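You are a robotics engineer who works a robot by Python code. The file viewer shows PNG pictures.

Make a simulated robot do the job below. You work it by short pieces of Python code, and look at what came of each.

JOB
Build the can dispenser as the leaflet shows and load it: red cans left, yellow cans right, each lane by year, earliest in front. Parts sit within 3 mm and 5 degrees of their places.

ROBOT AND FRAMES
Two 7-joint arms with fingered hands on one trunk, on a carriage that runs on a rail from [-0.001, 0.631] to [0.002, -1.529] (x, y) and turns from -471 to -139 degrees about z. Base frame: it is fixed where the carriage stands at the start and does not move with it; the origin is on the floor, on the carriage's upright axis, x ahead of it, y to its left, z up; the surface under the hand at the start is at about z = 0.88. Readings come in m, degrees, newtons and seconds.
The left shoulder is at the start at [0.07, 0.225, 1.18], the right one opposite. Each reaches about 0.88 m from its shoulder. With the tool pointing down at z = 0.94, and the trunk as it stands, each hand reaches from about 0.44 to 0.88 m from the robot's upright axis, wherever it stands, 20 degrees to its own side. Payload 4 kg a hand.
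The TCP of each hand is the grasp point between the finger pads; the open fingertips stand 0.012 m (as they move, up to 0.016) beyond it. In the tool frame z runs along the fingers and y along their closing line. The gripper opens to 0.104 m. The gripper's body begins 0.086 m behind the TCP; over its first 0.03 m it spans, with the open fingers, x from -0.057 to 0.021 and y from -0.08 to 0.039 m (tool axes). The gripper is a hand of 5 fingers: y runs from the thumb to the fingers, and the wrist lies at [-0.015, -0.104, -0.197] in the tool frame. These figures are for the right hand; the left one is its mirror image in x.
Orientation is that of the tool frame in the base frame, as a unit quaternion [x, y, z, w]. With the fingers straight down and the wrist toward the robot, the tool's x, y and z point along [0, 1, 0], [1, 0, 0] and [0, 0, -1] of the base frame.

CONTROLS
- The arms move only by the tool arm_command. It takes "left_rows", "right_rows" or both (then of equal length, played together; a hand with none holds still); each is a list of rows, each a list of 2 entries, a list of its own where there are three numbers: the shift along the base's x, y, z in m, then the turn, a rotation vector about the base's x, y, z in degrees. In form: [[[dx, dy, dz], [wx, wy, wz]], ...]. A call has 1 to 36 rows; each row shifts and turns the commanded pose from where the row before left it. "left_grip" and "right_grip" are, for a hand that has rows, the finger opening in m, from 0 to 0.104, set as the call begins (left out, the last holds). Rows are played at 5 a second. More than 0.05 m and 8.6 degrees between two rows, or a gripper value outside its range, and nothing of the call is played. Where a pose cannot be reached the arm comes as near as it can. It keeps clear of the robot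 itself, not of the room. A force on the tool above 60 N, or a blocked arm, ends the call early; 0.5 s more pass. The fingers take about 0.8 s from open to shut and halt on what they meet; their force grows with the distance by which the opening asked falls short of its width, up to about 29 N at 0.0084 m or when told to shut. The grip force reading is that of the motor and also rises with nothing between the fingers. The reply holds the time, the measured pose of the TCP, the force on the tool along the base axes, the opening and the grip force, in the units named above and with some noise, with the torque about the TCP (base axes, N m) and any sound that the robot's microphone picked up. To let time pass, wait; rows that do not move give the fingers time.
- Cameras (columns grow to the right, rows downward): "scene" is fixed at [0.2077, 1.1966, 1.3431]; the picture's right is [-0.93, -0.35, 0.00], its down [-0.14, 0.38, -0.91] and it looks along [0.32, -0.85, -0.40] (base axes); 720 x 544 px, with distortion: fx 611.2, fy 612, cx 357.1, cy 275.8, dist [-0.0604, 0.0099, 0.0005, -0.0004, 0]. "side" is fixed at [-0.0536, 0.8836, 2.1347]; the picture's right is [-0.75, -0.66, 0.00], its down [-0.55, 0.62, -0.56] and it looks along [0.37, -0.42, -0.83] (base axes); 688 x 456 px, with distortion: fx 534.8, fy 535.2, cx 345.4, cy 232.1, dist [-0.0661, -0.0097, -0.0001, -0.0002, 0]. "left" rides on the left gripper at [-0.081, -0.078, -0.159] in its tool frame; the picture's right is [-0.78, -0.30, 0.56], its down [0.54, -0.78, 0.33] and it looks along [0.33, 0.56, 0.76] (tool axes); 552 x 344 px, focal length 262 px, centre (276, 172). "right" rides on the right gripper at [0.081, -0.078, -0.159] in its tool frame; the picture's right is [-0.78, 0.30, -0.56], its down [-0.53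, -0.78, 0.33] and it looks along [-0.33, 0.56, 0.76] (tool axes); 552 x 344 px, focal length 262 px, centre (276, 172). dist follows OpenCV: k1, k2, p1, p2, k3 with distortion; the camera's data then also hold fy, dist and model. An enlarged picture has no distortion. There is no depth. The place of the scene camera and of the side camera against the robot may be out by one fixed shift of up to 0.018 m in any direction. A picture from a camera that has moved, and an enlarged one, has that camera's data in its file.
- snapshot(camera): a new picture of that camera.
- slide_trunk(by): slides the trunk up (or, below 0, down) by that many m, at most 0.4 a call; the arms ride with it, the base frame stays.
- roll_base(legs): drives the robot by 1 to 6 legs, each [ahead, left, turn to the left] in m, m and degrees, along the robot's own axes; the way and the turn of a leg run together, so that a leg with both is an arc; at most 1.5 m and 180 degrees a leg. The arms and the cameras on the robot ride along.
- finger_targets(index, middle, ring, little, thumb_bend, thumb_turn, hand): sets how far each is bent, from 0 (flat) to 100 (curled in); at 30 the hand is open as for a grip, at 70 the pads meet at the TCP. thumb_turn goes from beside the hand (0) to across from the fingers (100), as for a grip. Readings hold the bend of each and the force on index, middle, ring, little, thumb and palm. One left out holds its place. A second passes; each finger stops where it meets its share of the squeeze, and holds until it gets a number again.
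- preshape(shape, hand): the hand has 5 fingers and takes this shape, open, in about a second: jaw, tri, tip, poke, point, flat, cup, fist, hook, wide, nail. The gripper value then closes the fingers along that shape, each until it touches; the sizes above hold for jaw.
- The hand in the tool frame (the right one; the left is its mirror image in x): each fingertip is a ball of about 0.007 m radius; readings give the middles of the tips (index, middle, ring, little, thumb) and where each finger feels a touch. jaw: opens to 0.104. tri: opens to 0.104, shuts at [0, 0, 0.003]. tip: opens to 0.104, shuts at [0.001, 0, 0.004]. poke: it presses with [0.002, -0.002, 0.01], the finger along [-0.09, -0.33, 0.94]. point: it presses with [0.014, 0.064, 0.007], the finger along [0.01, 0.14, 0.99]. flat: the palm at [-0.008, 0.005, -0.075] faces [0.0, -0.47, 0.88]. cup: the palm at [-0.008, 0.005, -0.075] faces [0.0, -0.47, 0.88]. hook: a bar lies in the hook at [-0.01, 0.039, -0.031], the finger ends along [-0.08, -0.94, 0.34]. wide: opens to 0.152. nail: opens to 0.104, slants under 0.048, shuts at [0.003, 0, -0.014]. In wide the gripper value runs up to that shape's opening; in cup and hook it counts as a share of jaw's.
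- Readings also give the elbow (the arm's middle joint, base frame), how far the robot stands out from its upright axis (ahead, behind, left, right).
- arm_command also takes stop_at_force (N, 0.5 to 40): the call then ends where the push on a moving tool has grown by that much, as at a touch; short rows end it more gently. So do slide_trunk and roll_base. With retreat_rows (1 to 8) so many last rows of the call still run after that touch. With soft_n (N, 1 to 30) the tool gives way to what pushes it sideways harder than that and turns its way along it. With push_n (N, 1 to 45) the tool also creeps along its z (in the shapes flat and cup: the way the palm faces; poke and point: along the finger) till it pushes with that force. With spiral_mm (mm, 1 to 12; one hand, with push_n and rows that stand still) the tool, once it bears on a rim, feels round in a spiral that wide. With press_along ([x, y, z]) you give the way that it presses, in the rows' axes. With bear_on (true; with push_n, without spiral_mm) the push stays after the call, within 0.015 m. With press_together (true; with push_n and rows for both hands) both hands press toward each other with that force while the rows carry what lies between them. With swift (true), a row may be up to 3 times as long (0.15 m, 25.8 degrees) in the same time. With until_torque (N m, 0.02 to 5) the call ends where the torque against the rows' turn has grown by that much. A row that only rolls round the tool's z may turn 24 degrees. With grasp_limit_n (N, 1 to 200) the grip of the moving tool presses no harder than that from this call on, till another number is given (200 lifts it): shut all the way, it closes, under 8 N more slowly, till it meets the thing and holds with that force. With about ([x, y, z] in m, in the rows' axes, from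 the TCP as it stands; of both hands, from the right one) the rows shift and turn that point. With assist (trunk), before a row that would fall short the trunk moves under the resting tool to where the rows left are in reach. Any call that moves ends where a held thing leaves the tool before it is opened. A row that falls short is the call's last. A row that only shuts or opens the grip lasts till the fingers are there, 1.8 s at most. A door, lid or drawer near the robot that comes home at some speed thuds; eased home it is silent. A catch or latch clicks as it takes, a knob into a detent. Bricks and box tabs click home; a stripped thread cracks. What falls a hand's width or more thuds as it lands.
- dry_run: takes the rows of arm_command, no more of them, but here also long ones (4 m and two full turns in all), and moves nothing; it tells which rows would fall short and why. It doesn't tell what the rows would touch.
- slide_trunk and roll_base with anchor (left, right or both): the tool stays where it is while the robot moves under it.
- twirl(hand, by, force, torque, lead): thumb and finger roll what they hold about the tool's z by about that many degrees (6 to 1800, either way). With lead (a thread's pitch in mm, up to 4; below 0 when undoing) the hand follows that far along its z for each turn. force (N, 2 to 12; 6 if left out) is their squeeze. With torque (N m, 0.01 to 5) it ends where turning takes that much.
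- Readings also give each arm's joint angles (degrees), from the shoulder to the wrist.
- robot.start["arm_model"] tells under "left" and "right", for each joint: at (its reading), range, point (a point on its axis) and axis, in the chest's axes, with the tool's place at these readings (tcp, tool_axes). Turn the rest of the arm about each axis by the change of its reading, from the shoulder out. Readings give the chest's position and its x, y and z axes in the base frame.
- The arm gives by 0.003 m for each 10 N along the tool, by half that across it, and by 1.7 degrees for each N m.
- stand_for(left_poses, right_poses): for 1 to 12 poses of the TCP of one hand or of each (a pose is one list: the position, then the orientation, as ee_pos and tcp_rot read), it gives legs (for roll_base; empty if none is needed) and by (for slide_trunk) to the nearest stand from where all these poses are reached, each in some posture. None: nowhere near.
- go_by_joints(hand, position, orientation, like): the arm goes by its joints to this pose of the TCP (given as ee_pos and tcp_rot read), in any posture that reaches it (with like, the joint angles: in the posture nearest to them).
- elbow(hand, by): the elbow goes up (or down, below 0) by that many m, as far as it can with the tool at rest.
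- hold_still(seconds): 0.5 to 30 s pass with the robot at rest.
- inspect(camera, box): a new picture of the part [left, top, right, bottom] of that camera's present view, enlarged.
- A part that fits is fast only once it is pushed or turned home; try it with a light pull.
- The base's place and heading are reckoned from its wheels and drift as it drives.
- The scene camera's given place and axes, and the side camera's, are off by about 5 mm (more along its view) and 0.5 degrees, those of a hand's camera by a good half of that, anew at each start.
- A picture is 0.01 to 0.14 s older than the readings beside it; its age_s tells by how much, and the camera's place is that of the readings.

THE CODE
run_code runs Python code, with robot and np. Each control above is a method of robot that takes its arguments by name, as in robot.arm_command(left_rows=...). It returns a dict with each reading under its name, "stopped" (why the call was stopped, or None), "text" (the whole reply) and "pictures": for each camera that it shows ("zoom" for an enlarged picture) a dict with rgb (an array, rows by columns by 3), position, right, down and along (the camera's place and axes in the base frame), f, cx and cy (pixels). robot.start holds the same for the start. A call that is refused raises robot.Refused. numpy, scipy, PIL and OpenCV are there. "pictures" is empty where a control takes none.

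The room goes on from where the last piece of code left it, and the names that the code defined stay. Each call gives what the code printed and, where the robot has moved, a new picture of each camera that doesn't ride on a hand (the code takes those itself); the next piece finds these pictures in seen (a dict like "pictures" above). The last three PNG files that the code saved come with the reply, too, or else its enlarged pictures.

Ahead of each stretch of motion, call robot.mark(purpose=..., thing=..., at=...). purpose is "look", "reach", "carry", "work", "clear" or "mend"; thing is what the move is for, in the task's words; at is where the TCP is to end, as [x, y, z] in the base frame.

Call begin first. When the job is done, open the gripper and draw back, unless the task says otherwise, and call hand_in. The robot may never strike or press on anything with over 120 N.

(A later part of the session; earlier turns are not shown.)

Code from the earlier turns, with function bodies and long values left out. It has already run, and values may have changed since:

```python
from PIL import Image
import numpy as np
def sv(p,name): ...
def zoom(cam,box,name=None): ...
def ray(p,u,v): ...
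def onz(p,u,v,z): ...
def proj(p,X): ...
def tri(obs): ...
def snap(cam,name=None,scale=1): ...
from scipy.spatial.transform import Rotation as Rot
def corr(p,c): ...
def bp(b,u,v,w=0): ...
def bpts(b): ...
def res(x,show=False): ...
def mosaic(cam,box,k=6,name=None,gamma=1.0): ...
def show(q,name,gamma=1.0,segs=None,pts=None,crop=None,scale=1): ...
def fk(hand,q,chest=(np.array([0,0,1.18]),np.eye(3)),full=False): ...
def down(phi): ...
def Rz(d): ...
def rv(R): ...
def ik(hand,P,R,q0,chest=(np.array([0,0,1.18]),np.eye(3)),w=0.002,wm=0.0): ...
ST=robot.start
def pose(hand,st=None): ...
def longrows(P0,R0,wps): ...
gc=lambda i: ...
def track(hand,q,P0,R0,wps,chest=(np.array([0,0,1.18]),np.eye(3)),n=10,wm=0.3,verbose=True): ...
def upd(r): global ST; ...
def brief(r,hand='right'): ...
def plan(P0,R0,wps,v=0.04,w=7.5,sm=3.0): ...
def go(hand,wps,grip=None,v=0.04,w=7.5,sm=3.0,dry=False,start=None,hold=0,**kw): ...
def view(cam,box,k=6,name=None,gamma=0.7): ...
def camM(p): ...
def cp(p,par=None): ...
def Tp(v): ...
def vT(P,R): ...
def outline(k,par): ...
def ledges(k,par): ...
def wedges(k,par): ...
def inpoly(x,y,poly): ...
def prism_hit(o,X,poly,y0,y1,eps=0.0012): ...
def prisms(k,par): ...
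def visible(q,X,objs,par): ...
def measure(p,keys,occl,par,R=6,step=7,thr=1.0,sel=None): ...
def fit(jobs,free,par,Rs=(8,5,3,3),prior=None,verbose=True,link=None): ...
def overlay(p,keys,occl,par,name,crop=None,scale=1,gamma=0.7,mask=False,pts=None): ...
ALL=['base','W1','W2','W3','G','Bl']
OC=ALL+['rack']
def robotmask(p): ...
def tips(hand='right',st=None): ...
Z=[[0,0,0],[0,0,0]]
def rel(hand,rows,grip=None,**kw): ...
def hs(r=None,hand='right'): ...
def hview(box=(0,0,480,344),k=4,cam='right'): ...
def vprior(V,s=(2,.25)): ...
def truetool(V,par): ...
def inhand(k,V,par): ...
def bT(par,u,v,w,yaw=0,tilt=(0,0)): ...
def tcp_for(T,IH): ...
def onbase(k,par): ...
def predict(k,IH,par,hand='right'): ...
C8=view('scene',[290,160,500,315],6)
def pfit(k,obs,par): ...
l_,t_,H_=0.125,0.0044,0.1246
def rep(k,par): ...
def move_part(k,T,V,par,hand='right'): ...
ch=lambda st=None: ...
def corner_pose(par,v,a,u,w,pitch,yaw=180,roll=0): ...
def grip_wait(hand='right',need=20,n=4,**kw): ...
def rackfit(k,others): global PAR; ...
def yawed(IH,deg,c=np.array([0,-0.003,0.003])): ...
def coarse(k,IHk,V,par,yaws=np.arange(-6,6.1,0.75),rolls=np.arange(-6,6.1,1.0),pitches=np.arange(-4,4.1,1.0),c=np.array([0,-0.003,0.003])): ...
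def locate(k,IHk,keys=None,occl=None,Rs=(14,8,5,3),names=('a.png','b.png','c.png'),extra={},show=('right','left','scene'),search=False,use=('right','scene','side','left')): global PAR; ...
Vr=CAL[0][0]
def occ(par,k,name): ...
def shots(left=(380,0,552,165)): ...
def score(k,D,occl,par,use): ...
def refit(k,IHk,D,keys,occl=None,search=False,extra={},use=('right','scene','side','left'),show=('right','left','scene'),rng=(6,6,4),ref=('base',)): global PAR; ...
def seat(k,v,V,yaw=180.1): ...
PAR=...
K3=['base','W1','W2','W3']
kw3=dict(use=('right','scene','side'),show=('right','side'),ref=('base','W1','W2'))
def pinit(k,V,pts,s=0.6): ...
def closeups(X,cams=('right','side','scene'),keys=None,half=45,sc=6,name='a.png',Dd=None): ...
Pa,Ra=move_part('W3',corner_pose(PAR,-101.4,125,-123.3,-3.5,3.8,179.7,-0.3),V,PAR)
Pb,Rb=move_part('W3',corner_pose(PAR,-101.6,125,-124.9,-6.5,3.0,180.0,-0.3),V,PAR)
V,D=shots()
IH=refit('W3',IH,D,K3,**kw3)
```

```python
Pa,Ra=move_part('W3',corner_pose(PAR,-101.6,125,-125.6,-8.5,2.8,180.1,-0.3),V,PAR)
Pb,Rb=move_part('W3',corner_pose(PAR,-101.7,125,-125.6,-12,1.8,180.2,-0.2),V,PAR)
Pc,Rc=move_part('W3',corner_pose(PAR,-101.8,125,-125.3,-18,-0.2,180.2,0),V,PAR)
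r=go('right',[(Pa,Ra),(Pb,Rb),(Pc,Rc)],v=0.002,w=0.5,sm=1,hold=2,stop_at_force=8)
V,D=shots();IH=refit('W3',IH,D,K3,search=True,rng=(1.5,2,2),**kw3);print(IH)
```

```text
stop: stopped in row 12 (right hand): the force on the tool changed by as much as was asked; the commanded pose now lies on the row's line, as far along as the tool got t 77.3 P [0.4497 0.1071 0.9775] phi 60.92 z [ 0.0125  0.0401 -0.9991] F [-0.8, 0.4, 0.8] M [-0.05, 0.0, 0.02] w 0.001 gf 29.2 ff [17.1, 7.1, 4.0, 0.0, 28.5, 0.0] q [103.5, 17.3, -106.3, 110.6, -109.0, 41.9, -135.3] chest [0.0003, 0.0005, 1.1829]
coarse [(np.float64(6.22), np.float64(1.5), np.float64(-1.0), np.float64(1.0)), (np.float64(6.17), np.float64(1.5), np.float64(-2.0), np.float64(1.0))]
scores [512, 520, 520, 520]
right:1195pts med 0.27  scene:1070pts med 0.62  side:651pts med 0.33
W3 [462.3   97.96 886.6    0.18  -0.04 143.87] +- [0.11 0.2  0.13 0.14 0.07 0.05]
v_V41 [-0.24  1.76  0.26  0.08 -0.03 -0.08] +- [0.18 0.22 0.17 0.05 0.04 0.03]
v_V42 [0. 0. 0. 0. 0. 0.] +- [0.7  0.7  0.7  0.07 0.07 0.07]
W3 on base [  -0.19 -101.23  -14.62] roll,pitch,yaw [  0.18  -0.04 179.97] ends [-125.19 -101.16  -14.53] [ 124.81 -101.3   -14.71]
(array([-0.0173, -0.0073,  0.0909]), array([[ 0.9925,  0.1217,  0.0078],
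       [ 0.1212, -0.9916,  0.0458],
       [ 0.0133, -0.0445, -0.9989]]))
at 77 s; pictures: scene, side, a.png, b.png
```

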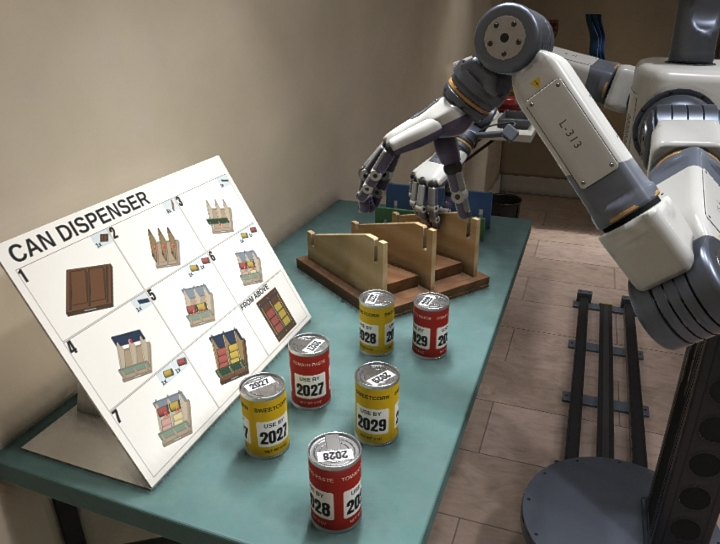

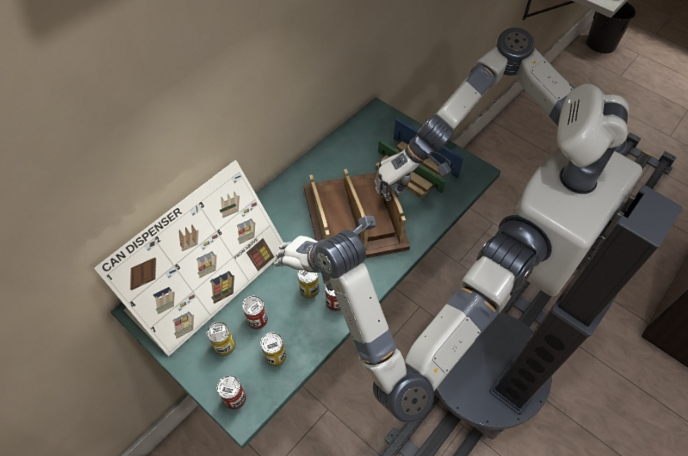

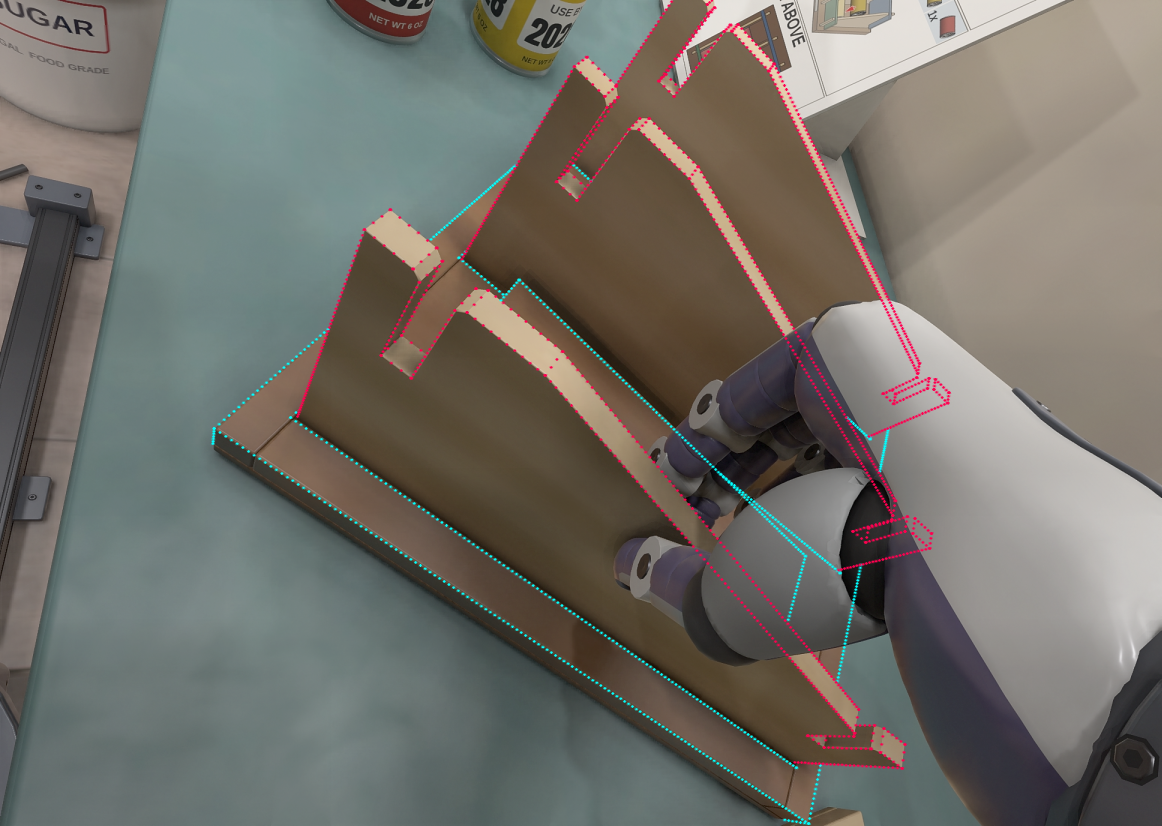

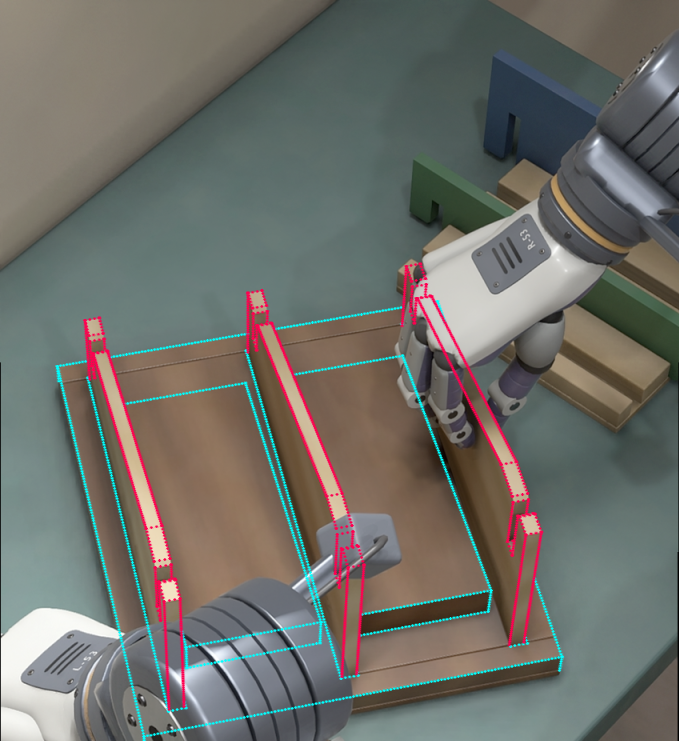

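```python
PAR['W3']=vT(*bT(PAR,-0.2,-101.5,-14.5,180))
show(C8,'a.png',0.5,crop=[1060,380,1240,530],scale=5)
show(Vr,'b.png',0.5,crop=[300,850,600,1080],scale=3)
P0,R0=pose('right')
Pgr=np.array([0.484,-0.0717,0.914])
wps=[(P0+[0,0,0.068],R0,0.03),(np.array([0.465,0.0,1.055]),down(-20)),(Pgr+[0,0,0.11],down(-90)),(Pgr+[0,0,0.045],down(-90),0.025)]
Pp=bT(PAR,108.5,-25,36)[0]
w2=[w[:2] for w in wps]+[(Pgr,down(-90)),(Pgr+[0,0,0.11],down(-90)),(Pp+[0,0,0.085],down(-30)),(Pp,down(-30))]
print(robot.dry_run(right_rows=longrows(P0,R0,w2))['text'].split('\n')[0])
_=track('right',np.array(ST['right_joint angles']),P0,R0,w2,ch(),n=5)
```

```text
every row is in reach
[0.45  0.107 1.046] [ 109.   19. -100.  110.  -98.   47. -141.] 0.0 30.7 elbow [ 0.38 -0.32  1.29]
[0.465 0.    1.055] [ 119.   14. -105.  115. -100.   89.  -60.] 0.0 25.8 elbow [ 0.36 -0.29  1.34]
[ 0.484 -0.072  1.024] [ 121.    6. -120.   95.  -69.  101.  -15.] 0.0 14.4 elbow [ 0.37 -0.24  1.35]
[ 0.484 -0.072  0.959] [ 115.    4. -124.   95.  -73.   95.  -12.] 0.0 20.1 elbow [ 0.38 -0.23  1.31]
[ 0.484 -0.072  0.914] [ 108.    4. -124.   94.  -78.   94.   -9.] 0.0 21.2 elbow [ 0.4  -0.23  1.28]
[ 0.484 -0.072  1.024] [ 121.    6. -120.   95.  -68.  100.  -16.] 0.0 14.9 elbow [ 0.37 -0.24  1.35]
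[0.595 0.096 1.022] [ 113.   -9. -115.   72.  -95.   83.  -71.] 0.0 13.7 elbow [ 0.38 -0.15  1.3 ]
[0.595 0.096 0.937] [ 101.   -9. -113.   71. -107.   83.  -67.] 0.0 14.0 elbow [ 0.4  -0.15  1.24]
at 77 s; pictures: scene, side, a.png, b.png
```

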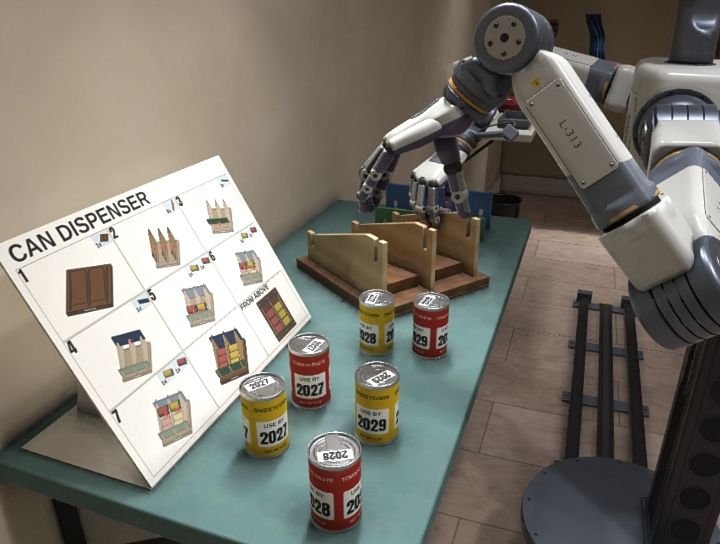

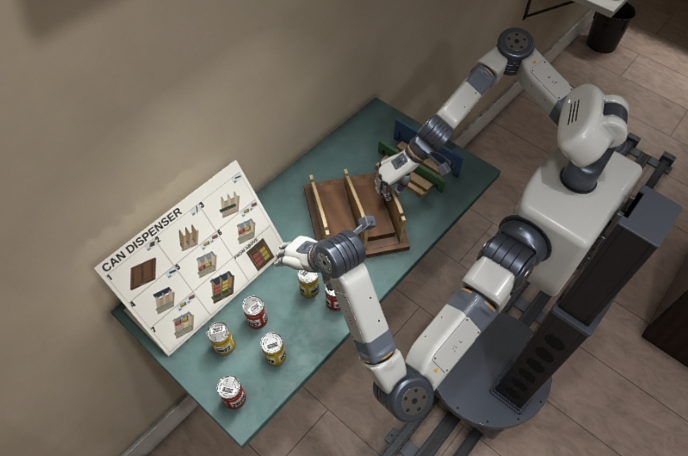

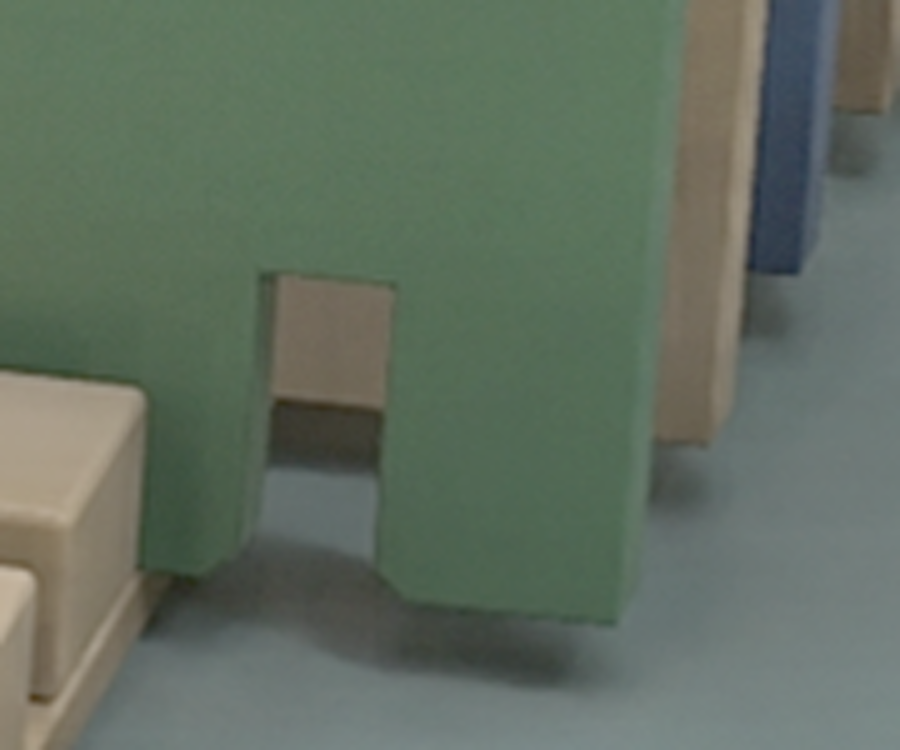

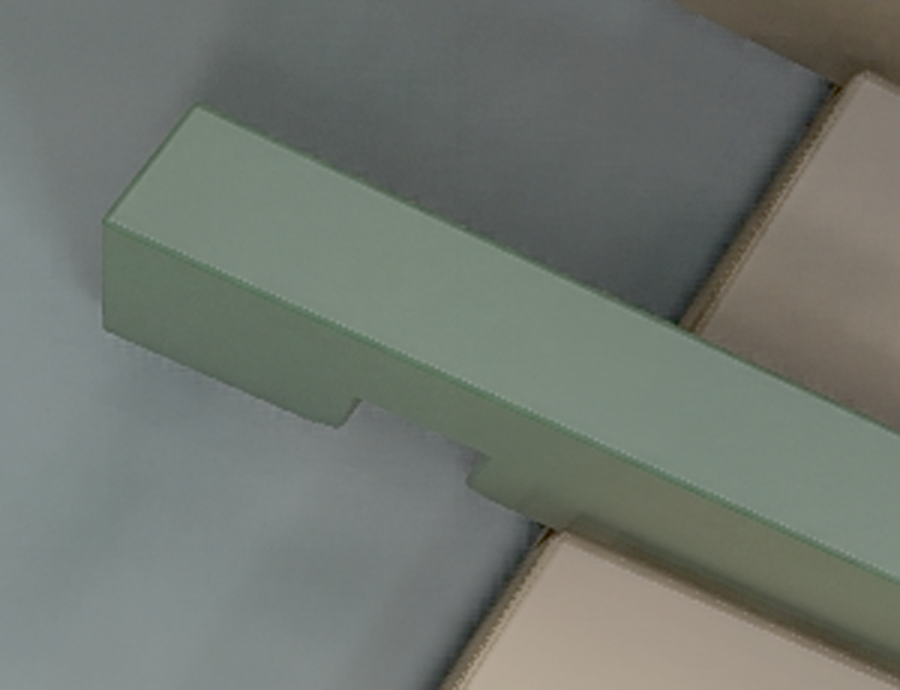

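```python
robot.mark(purpose='clear',thing='third wall',at=[0.45,0.107,1.045])
r=rel('right',[Z],grip=0.032)
P0,R0=pose('right')
wps=[(P0+[0,0,0.068],R0,0.03),(np.array([0.465,0.0,1.055]),down(-20)),(Pgr+[0,0,0.11],down(-90)),(Pgr+[0,0,0.035],down(-90),0.03),(Pgr+[0,0,0.002],down(-90),0.014)]
if max(r['right_finger forces'])<1:
    robot.mark(purpose='reach',thing='green front panel',at=[float(x) for x in Pgr])
    r=go('right',wps)
    V=hview();PAR=fit([(V,['G','Bl','W3','base'],OC)],{'v_'+V['id']:None},PAR,Rs=(20,10,5,3),prior=vprior(V,(1,.12)))
    print(truetool(V,PAR));overlay(V,ALL,OC,PAR,'a.png',scale=0.6,pts=tips())
```

```text
stop: None t 78.5 P [0.4502 0.1081 0.9775] phi 60.92 z [ 0.0125  0.0401 -0.9991] F [-0.2, 0.1, 0.3] M [-0.03, 0.01, 0.04] w 0.0314 gf 0.1 ff [0.0, 0.0, 0.0, 0.0, 0.0, 0.1] q [103.4, 17.3, -106.3, 110.6, -109.3, 41.9, -135.1] chest [0.0007, 0.0006, 1.183]
stop: None t 85.0 P [ 0.483  -0.0723  0.9165] phi -89.77 z [-0.     0.002 -1.   ] F [0.6, -0.3, -0.2] M [0.0, 0.0, 0.0] w 0.0318 gf 0.0 ff [0.0, 0.0, 0.0, 0.0, 0.1, 0.1] q [104.1, 6.8, -119.0, 94.2, -82.3, 98.9, -8.7] chest [0.0003, -0.0012, 1.1845]
right:829pts med 0.48
v_V43 [-0.53  0.41 -0.04 -0.1  -0.01  0.14] +- [0.22 0.15 0.15 0.06 0.06 0.03]
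(array([ 0.4827, -0.0724,  0.9166]), array([[ 1.    ,  0.0064,  0.0001],
       [ 0.0064, -1.    ,  0.0003],
       [ 0.0002, -0.0003, -1.    ]]))
at 85 s; pictures: scene, side, a.png
```

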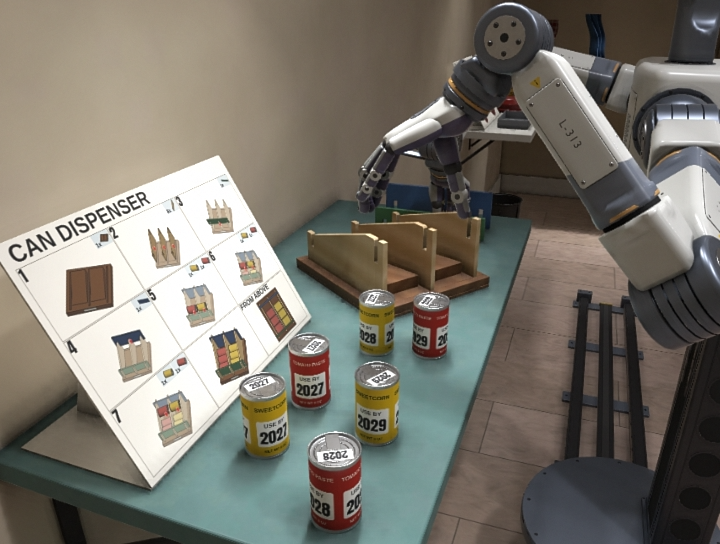

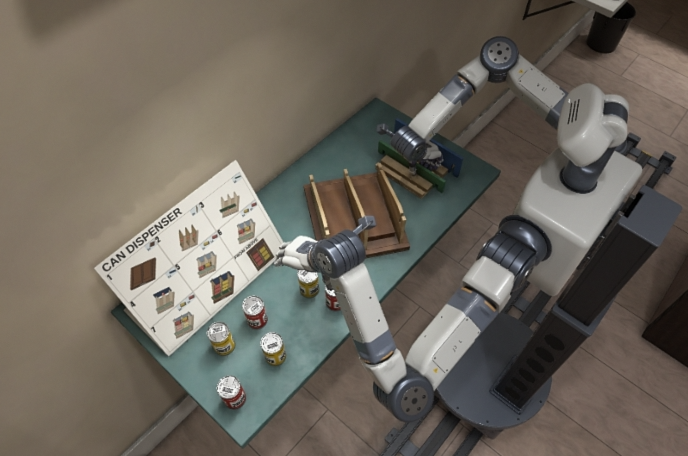

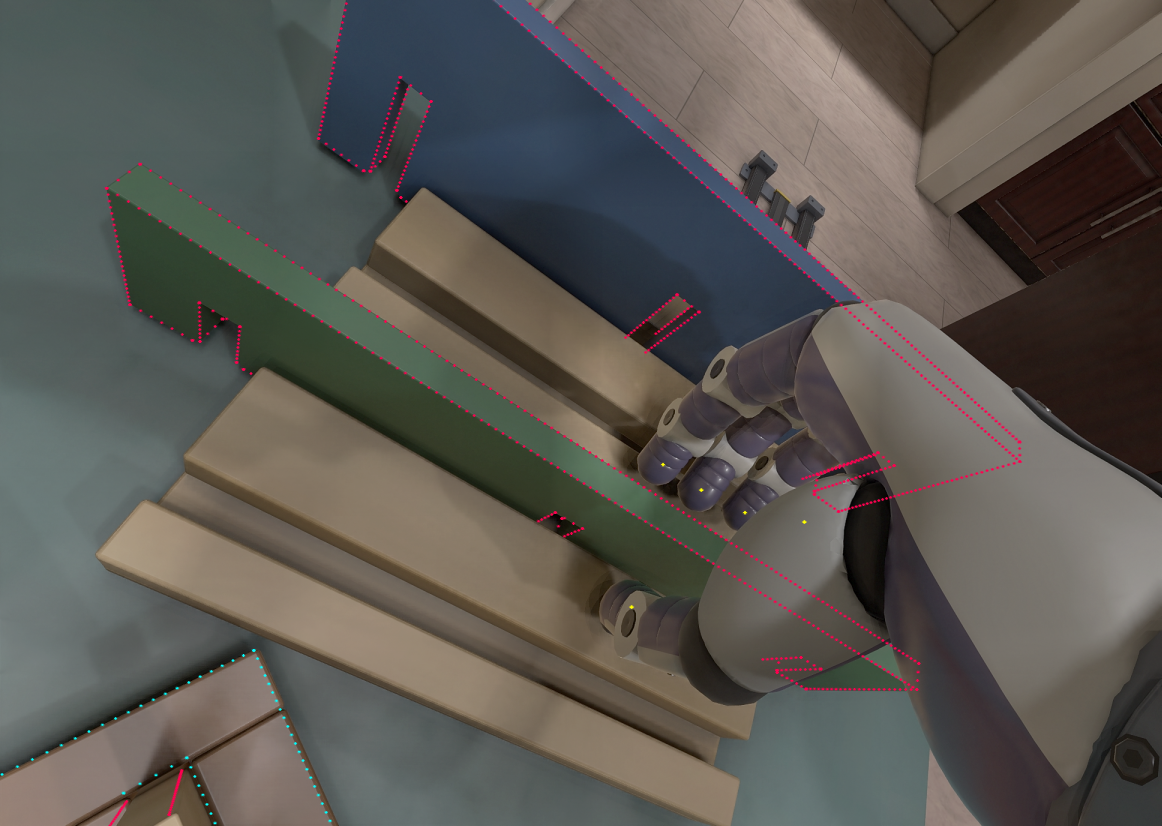

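```python
r=rel('right',[([0.0005,0.0005,-0.002],[0,0,0])]+[Z]*8,grip=0.0)
for i in range(4):
    if r['right_finger forces'][4]>=20: break
    r=upd(robot.hold_still(seconds=0.5))
hs()
V,IH=rackfit('G',['Bl','base'])
```

```text
stop: None t 87.2 P [ 0.4835 -0.0733  0.9142] phi -89.77 z [-0.     0.004 -1.   ] F [0.0, 1.8, 0.4] M [0.02, 0.02, 0.27] w 0.0015 gf 28.9 ff [12.9, 6.1, 4.7, 3.0, 29.0, 0.1] q [103.8, 6.7, -119.1, 94.1, -82.5, 98.7, -8.6] chest [0.0003, -0.0007, 1.1845]
{'contact_force': [0.0, 1.8, 0.4], 'mean force': [-0.04, 0.81, 0.16], 'gripper_width': 0.0015, 'grasp_force': 28.9, 'bend': [71.0, 71.0, 70.0, 71.0, 67.0, 100.0], 'finger forces': [12.9, 6.1, 4.7, 3.0, 29.0, 0.1], 'fingertips': [[0.0065, 0.0048, 0.0029], [-0.0125, 0.0063, 0.0032], [-0.0272, 0.0054, 0.0011], [-0.0426, 0.0047, -0.0116], [0.0002, -0.012, 0.0034]], 'touch': [[0.007, 0.0013, 0.0027], [-0.0116, 0.0015, 0.0025], [-0.0271, 0.0012, 0.001], [-0.0427, -0.0002, -0.0124], [-0.0009, -0.008, 0.0037]]}
right:419pts med 0.14
v_V44 [-0.09  0.05  0.45 -0.05  0.04 -0.13] +- [0.22 0.51 0.32 0.17 0.07 0.03]
right:414pts med 0.17
G [509.3  -68.49 884.85  -0.12  -0.2   -0.47] +- [0.16 0.1  0.27 0.15 0.18 0.09]
(array([ 0.0262, -0.0046,  0.0299]), array([[ 0.9999,  0.0099, -0.0042],
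       [ 0.0099, -0.9999, -0.0052],
       [-0.0042,  0.0051, -1.    ]]))
at 87 s; pictures: scene, side, a.png
```

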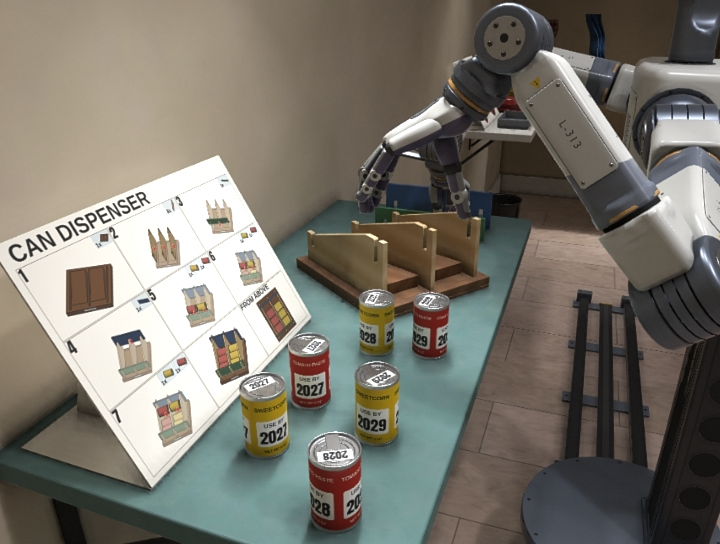

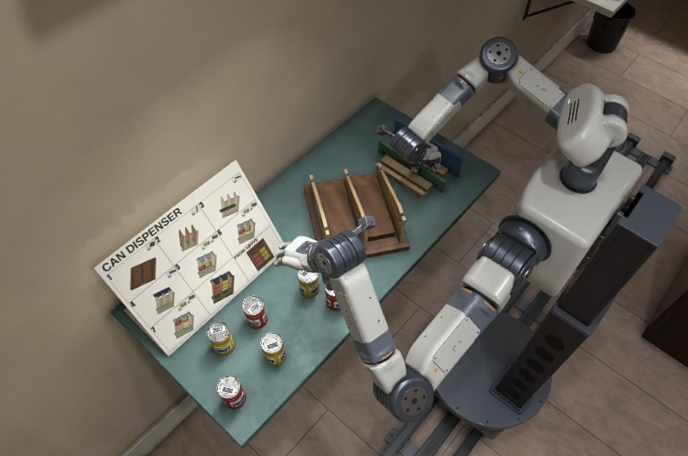

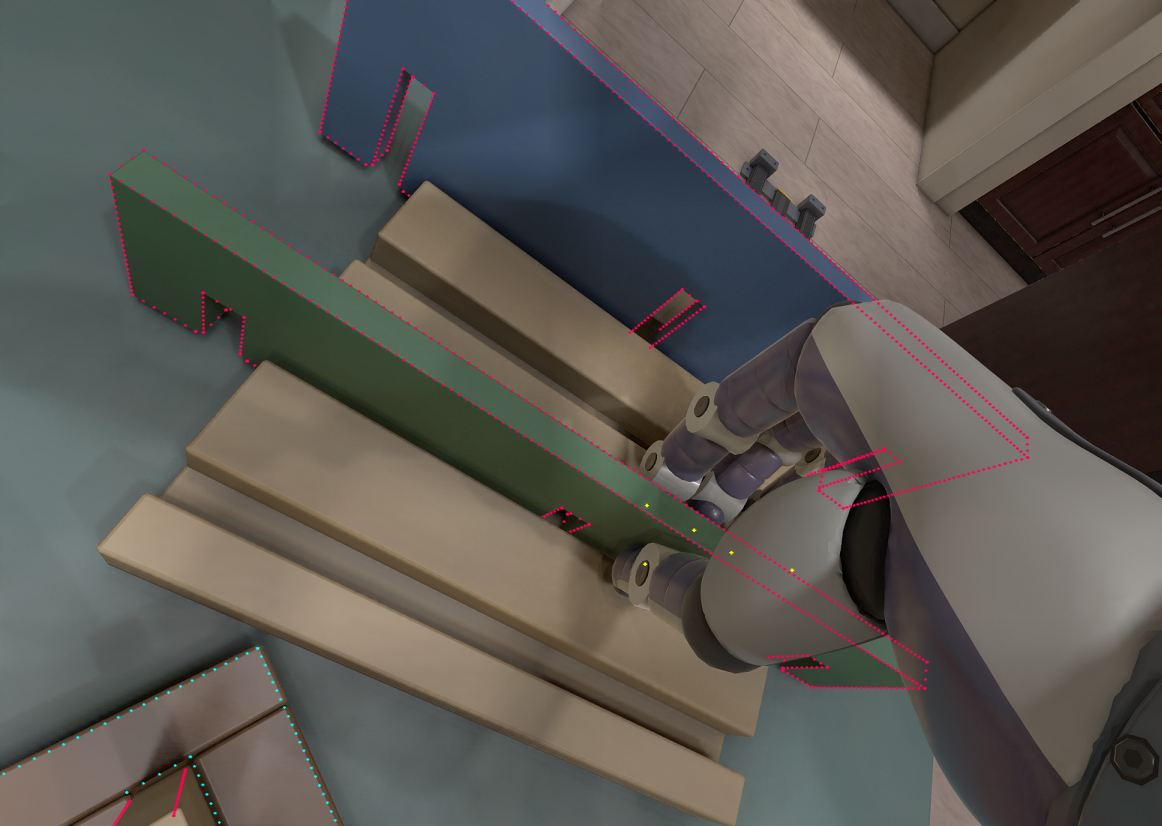

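```python
IHp=yawed(IH,5.5)
UG=104.9;UB=-105.5
Pg,Rg=tcp_for(bT(PAR,UG,0.2,72,90),IHp)
P0,R0=pose('right')
wps=[(P0+[0,0,0.025],R0,0.012),(P0+[0.004,0.004,0.105],R0,0.03),(Pg+[0,0,0.035],Rg,0.035,6),(Pg,Rg,0.015)]
txt=robot.dry_run(right_rows=longrows(P0,R0,plan(P0,R0,wps)))['text'].split('\n')[0];print(txt,Pg)
def rep(k,par):
    p,r=onbase(k,par);e=Rot.from_matrix(r).as_euler('xyz',degrees=True);a=125 if k[0]=='W' else 102
    print(k,'on base',p.round(2),'roll,pitch,yaw',e.round(2),'ends',(p+r@[a,0,0]).round(2),(p+r@[-a,0,0]).round(2))
if 'every row' in txt:
    robot.mark(purpose='carry',thing='green front panel to the front slots',at=[float(x) for x in Pg-[0,0,0.066]])
    r=go('right',wps);hs()
    K4=K3+['G'];kw4=dict(use=('right','scene','side'),show=('right','side','scene'),ref=('base','W1','W2','W3'))
    V,D=shots();IH=refit('G',IHp,D,K4,search=True,**kw4);print(IH)
```

```text
every row is in reach [0.5958 0.0943 1.0032]
stop: None t 91.7 P [0.5971 0.0958 1.0026] phi -30.16 z [-0.0027  0.0007 -1.    ] F [1.0, -0.1, -0.8] M [-0.01, 0.04, 0.03] w 0.0014 gf 28.7 ff [17.9, 6.9, 3.8, 0.0, 28.5, 0.0] q [96.4, -5.8, -95.7, 71.1, -117.2, 96.6, -74.3] chest [-0.0005, 0.0001, 1.1842]
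{'contact_force': [1.0, -0.1, -0.8], 'gripper_width': 0.0014, 'grasp_force': 28.7, 'bend': [69.0, 71.0, 71.0, 72.0, 67.0, 100.0], 'finger forces': [17.9, 6.9, 3.8, 0.0, 28.5, 0.0], 'fingertips': [[0.0054, 0.0079, 0.004], [-0.0129, 0.0045, 0.0034], [-0.0268, 0.0028, -0.0008], [-0.0424, 0.0024, -0.0129], [0.0005, -0.0116, 0.0026]], 'touch': [[0.0074, 0.0036, 0.0037], [-0.0106, 0.0007, 0.0032], [-0.0263, -0.0027, -0.0017], None, [-0.0002, -0.0058, 0.0033]]}
coarse [(np.float64(5.46), np.float64(3.75), np.float64(-6.0), np.float64(-4.0)), (np.float64(5.41), np.float64(3.75), np.float64(-5.0), np.float64(-4.0))]
scores [134, 339, 417, 420]
right:1934pts med 0.28  scene:1306pts med 0.67  side:902pts med 0.42
G [610.6  116.85 972.72  -6.67   3.9   49.45] +- [0.14 0.18 0.18 0.11 0.11 0.08]
v_V45 [-0.29 -0.67 -0.76  0.1  -0.12  0.  ] +- [0.26 0.21 0.08 0.05 0.06 0.03]
v_V46 [0. 0. 0. 0. 0. 0.] +- [0.7  0.7  0.7  0.07 0.07 0.07]
G on base [108.51   1.4   71.5 ] roll,pitch,yaw [-6.67  3.9  85.55] ends [116.41 102.86  64.56] [ 100.61 -100.05   78.44]
(array([0.0252, 0.0009, 0.029 ]), array([[ 0.9812,  0.1713,  0.0893],
       [ 0.1802, -0.9781, -0.1037],
       [ 0.0695,  0.1179, -0.9906]]))
at 92 s; pictures: scene, side, a.png, b.png, c.png
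```

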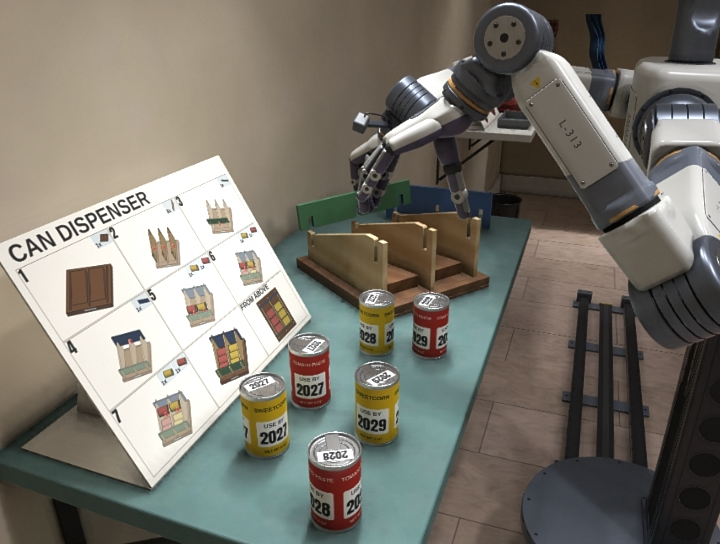

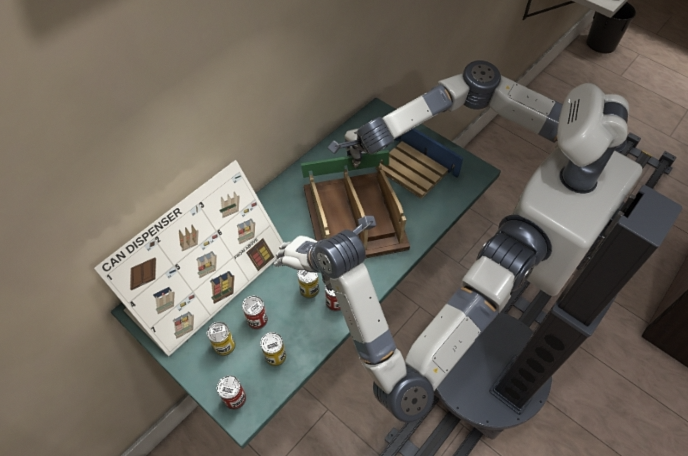

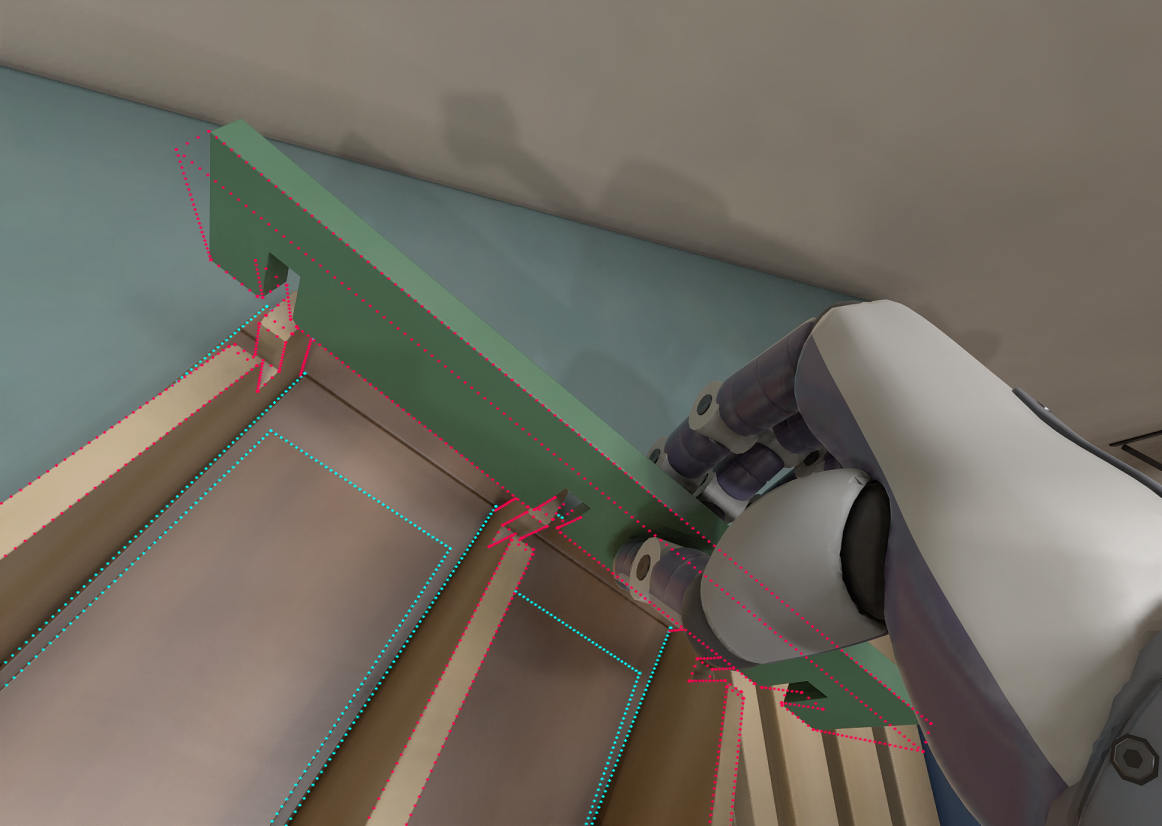

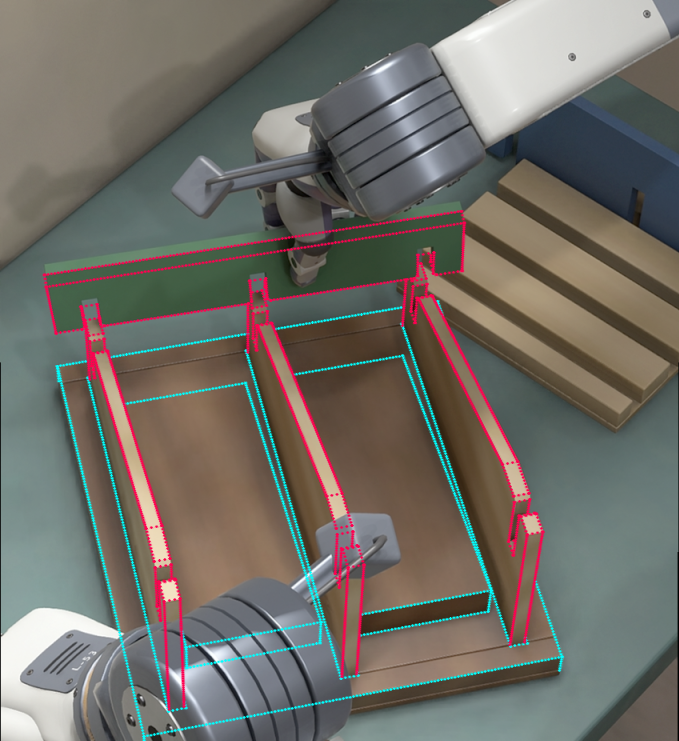

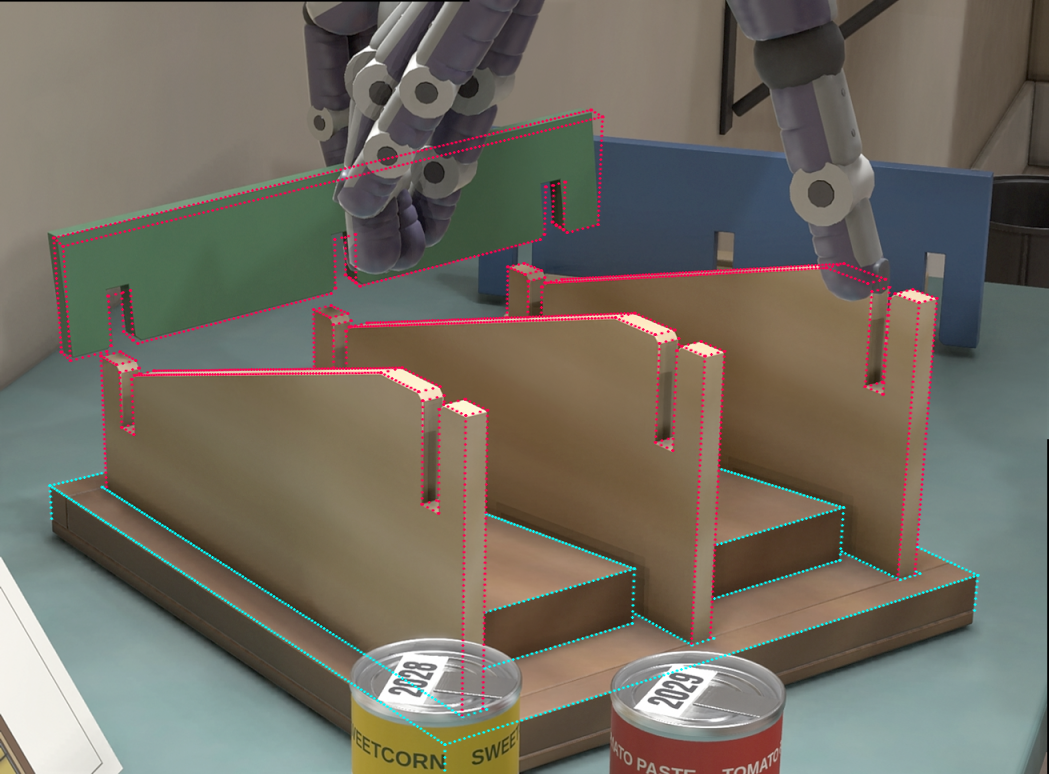

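```python
I0=pinit('G',V,[((l_,t_,.05),(211,132)),((l_,-t_,.05),(241,121)),((l_,t_,0),(210,259)),((-l_,t_,0),(813,729)),((-l_,t_,.05),(917,724))])
IH=refit('G',I0,D,K4,extra={'gdim':None,'W1':[0,1,3,5],'W2':[0,1,3,5],'W3':[0,1,3,5]},**kw4);print(IH)
for k in('W1','W2','W3'):
    p,r_=onbase(k,PAR);print(k,'front slot',(p+r_@[-105.15,0,71.6]).round(2),'back slot',(p+r_@[105.15,0,124.7]).round(2))
```

```text
pfit [611.3808 117.0512 969.951    3.1756   3.8051  49.1047] 9.7
scores [795, 793]
right:2167pts med 0.26  scene:1404pts med 0.50  side:953pts med 0.29
G [610.11 116.69 972.57   3.66   3.52  49.75] +- [0.1  0.13 0.15 0.17 0.07 0.06]
v_V45 [ 0.   -0.05 -0.99 -0.03 -0.06  0.03] +- [0.26 0.26 0.13 0.06 0.06 0.03]
v_V46 [ 0.  0.  0. -0.  0.  0.] +- [0.7  0.7  0.7  0.07 0.07 0.07]
gdim [250.14   8.7   49.61  24.09   9.99] +- [0.25 0.07 0.19 0.28 0.18]
W1 [581.85 262.76 886.92  -0.05   0.   143.81] +- [0.17 0.27 0.16 0.05]
W2 [521.86 180.22 886.82  -0.07   0.   143.89] +- [0.13 0.27 0.16 0.05]
W3 [462.08  97.6  886.72  -0.16   0.   143.73] +- [0.15 0.3  0.19 0.06]
G on base [108.2    0.99  71.35] roll,pitch,yaw [ 3.66  3.52 85.85] ends [115.58 102.53  65.09] [ 100.83 -100.55   77.61]
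(array([0.0246, 0.0006, 0.0291]), array([[ 0.9826,  0.1792,  0.0484],
       [ 0.1755, -0.9818,  0.0721],
       [ 0.0604, -0.0623, -0.9962]]))
W1 front slot [104.47 102.13  57.3 ] back slot [-105.83  102.43  110.4 ]
W2 front slot [104.62   0.21  57.2 ] back slot [-105.68    0.2   110.3 ]
W3 front slot [ 104.99 -102.17   57.1 ] back slot [-105.31 -101.68  110.2 ]
at 92 s; pictures: a.png, b.png, c.png
```

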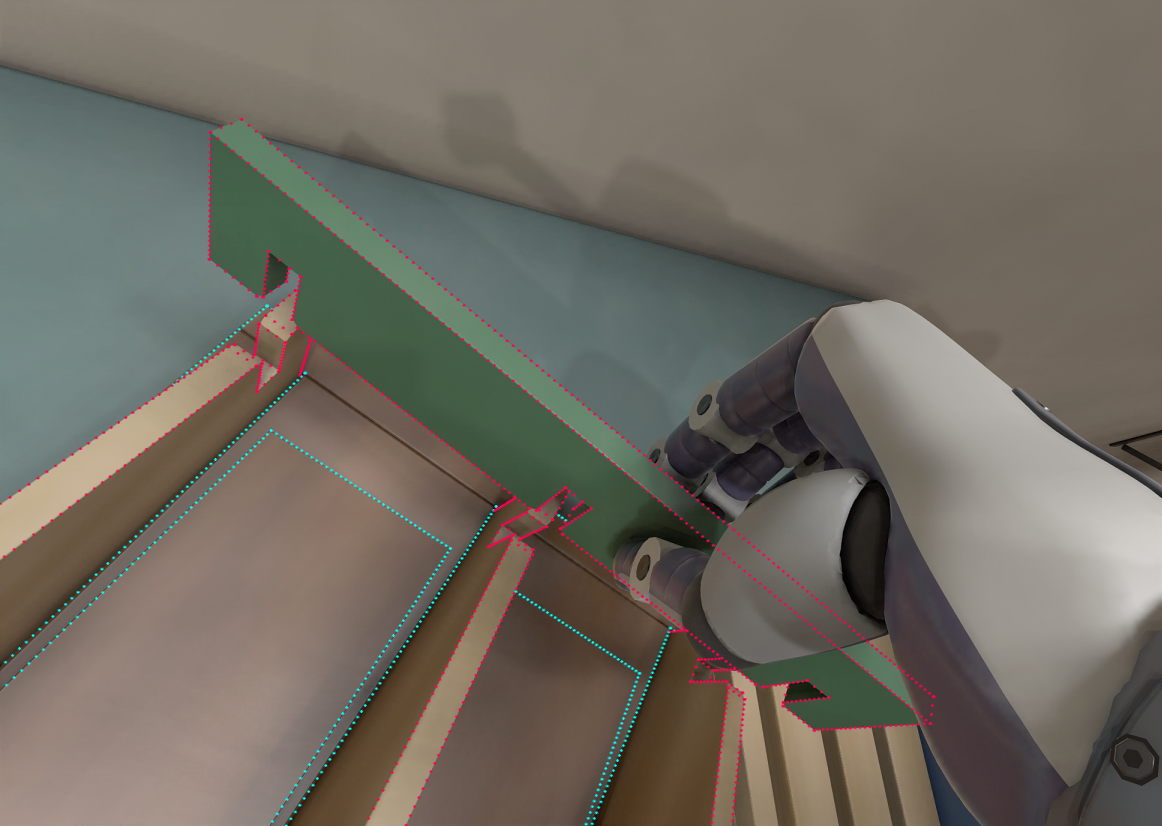

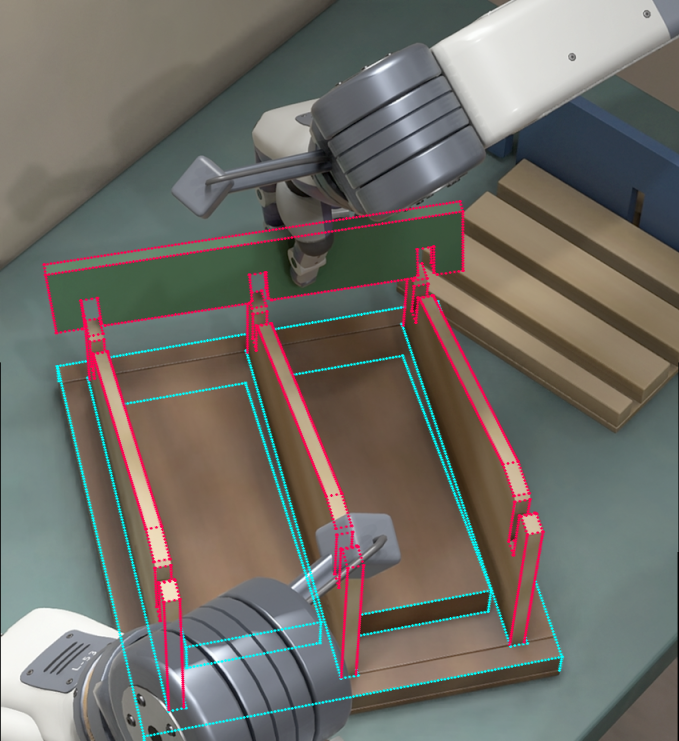

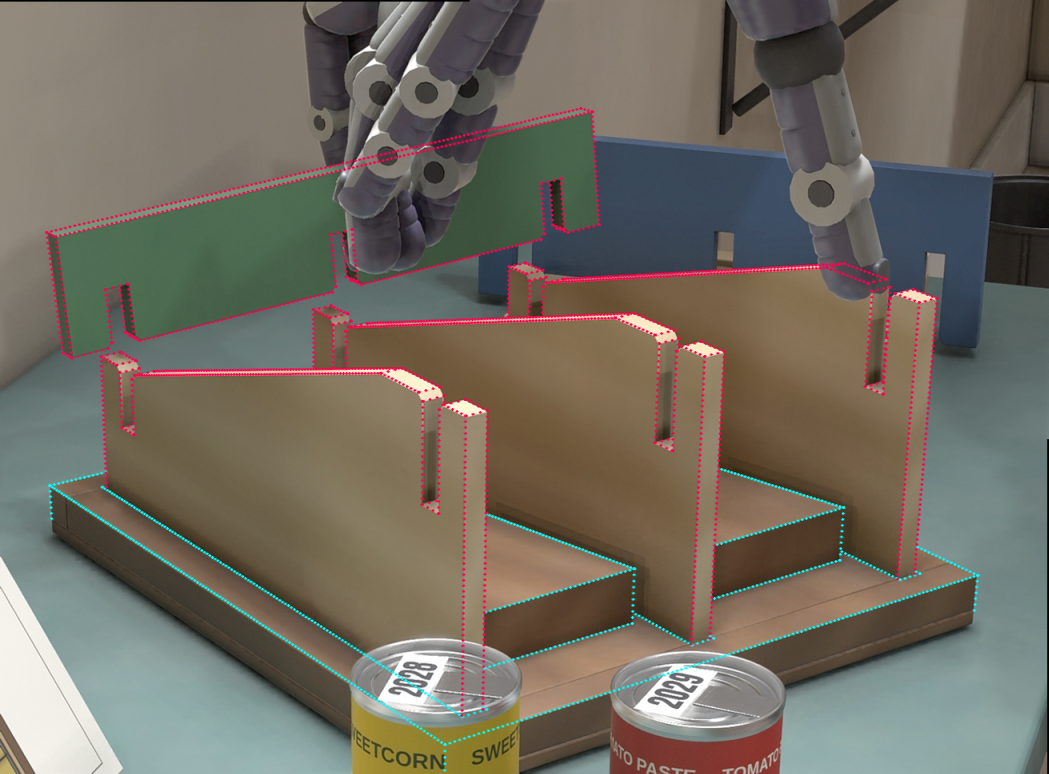

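```python
Pa,Ra=move_part('G',bT(PAR,105.3,0.2,66,89.3,(0.6,1.0)),V,PAR)
Pb,Rb=move_part('G',bT(PAR,104.7,0.1,61,90.1,(0,0.5)),V,PAR)
r=go('right',[(Pa,Ra),(Pb,Rb)],v=0.003,w=1.2,sm=2,hold=2)
V,D=shots();IH=refit('G',IH,D,K4,search=True,rng=(3,2,2),**kw4);print(IH)
```

```text
stop: None t 94.2 P [0.5928 0.0968 0.9919] phi -25.84 z [ 0.0788  0.0023 -0.9969] F [0.6, -0.4, -0.8] M [-0.03, -0.01, -0.01] w 0.0015 gf 29.4 ff [17.4, 7.1, 4.2, 0.0, 28.6, 0.0] q [93.2, -3.4, -94.3, 77.9, -125.6, 96.5, -73.4] chest [-0.0001, -0.001, 1.1834]
coarse [(np.float64(6.49), np.float64(0.0), np.float64(-1.0), np.float64(-1.0)), (np.float64(6.41), np.float64(0.0), np.float64(0.0), np.float64(-1.0))]
scores [772, 771, 771, 771]
right:2254pts med 0.28  scene:1381pts med 0.52  side:923pts med 0.30
G [606.63 117.69 961.95  -0.15   0.81  54.43] +- [0.09 0.1  0.11 0.1  0.07 0.06]
v_V47 [-0.23  0.68  0.63 -0.04  0.06  0.01] +- [0.22 0.16 0.07 0.04 0.05 0.03]
v_V48 [0. 0. 0. 0. 0. 0.] +- [0.7  0.7  0.7  0.07 0.07 0.07]
G on base [104.81  -0.26  60.73] roll,pitch,yaw [-0.15  0.81 90.53] ends [103.87 101.73  59.29] [ 105.75 -102.24   62.16]
(array([0.0234, 0.0018, 0.0317]), array([[ 0.984 ,  0.1713,  0.0495],
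       [ 0.1677, -0.9834,  0.0691],
       [ 0.0605, -0.0597, -0.9964]]))
at 94 s; pictures: scene, side, a.png, b.png, c.png
```

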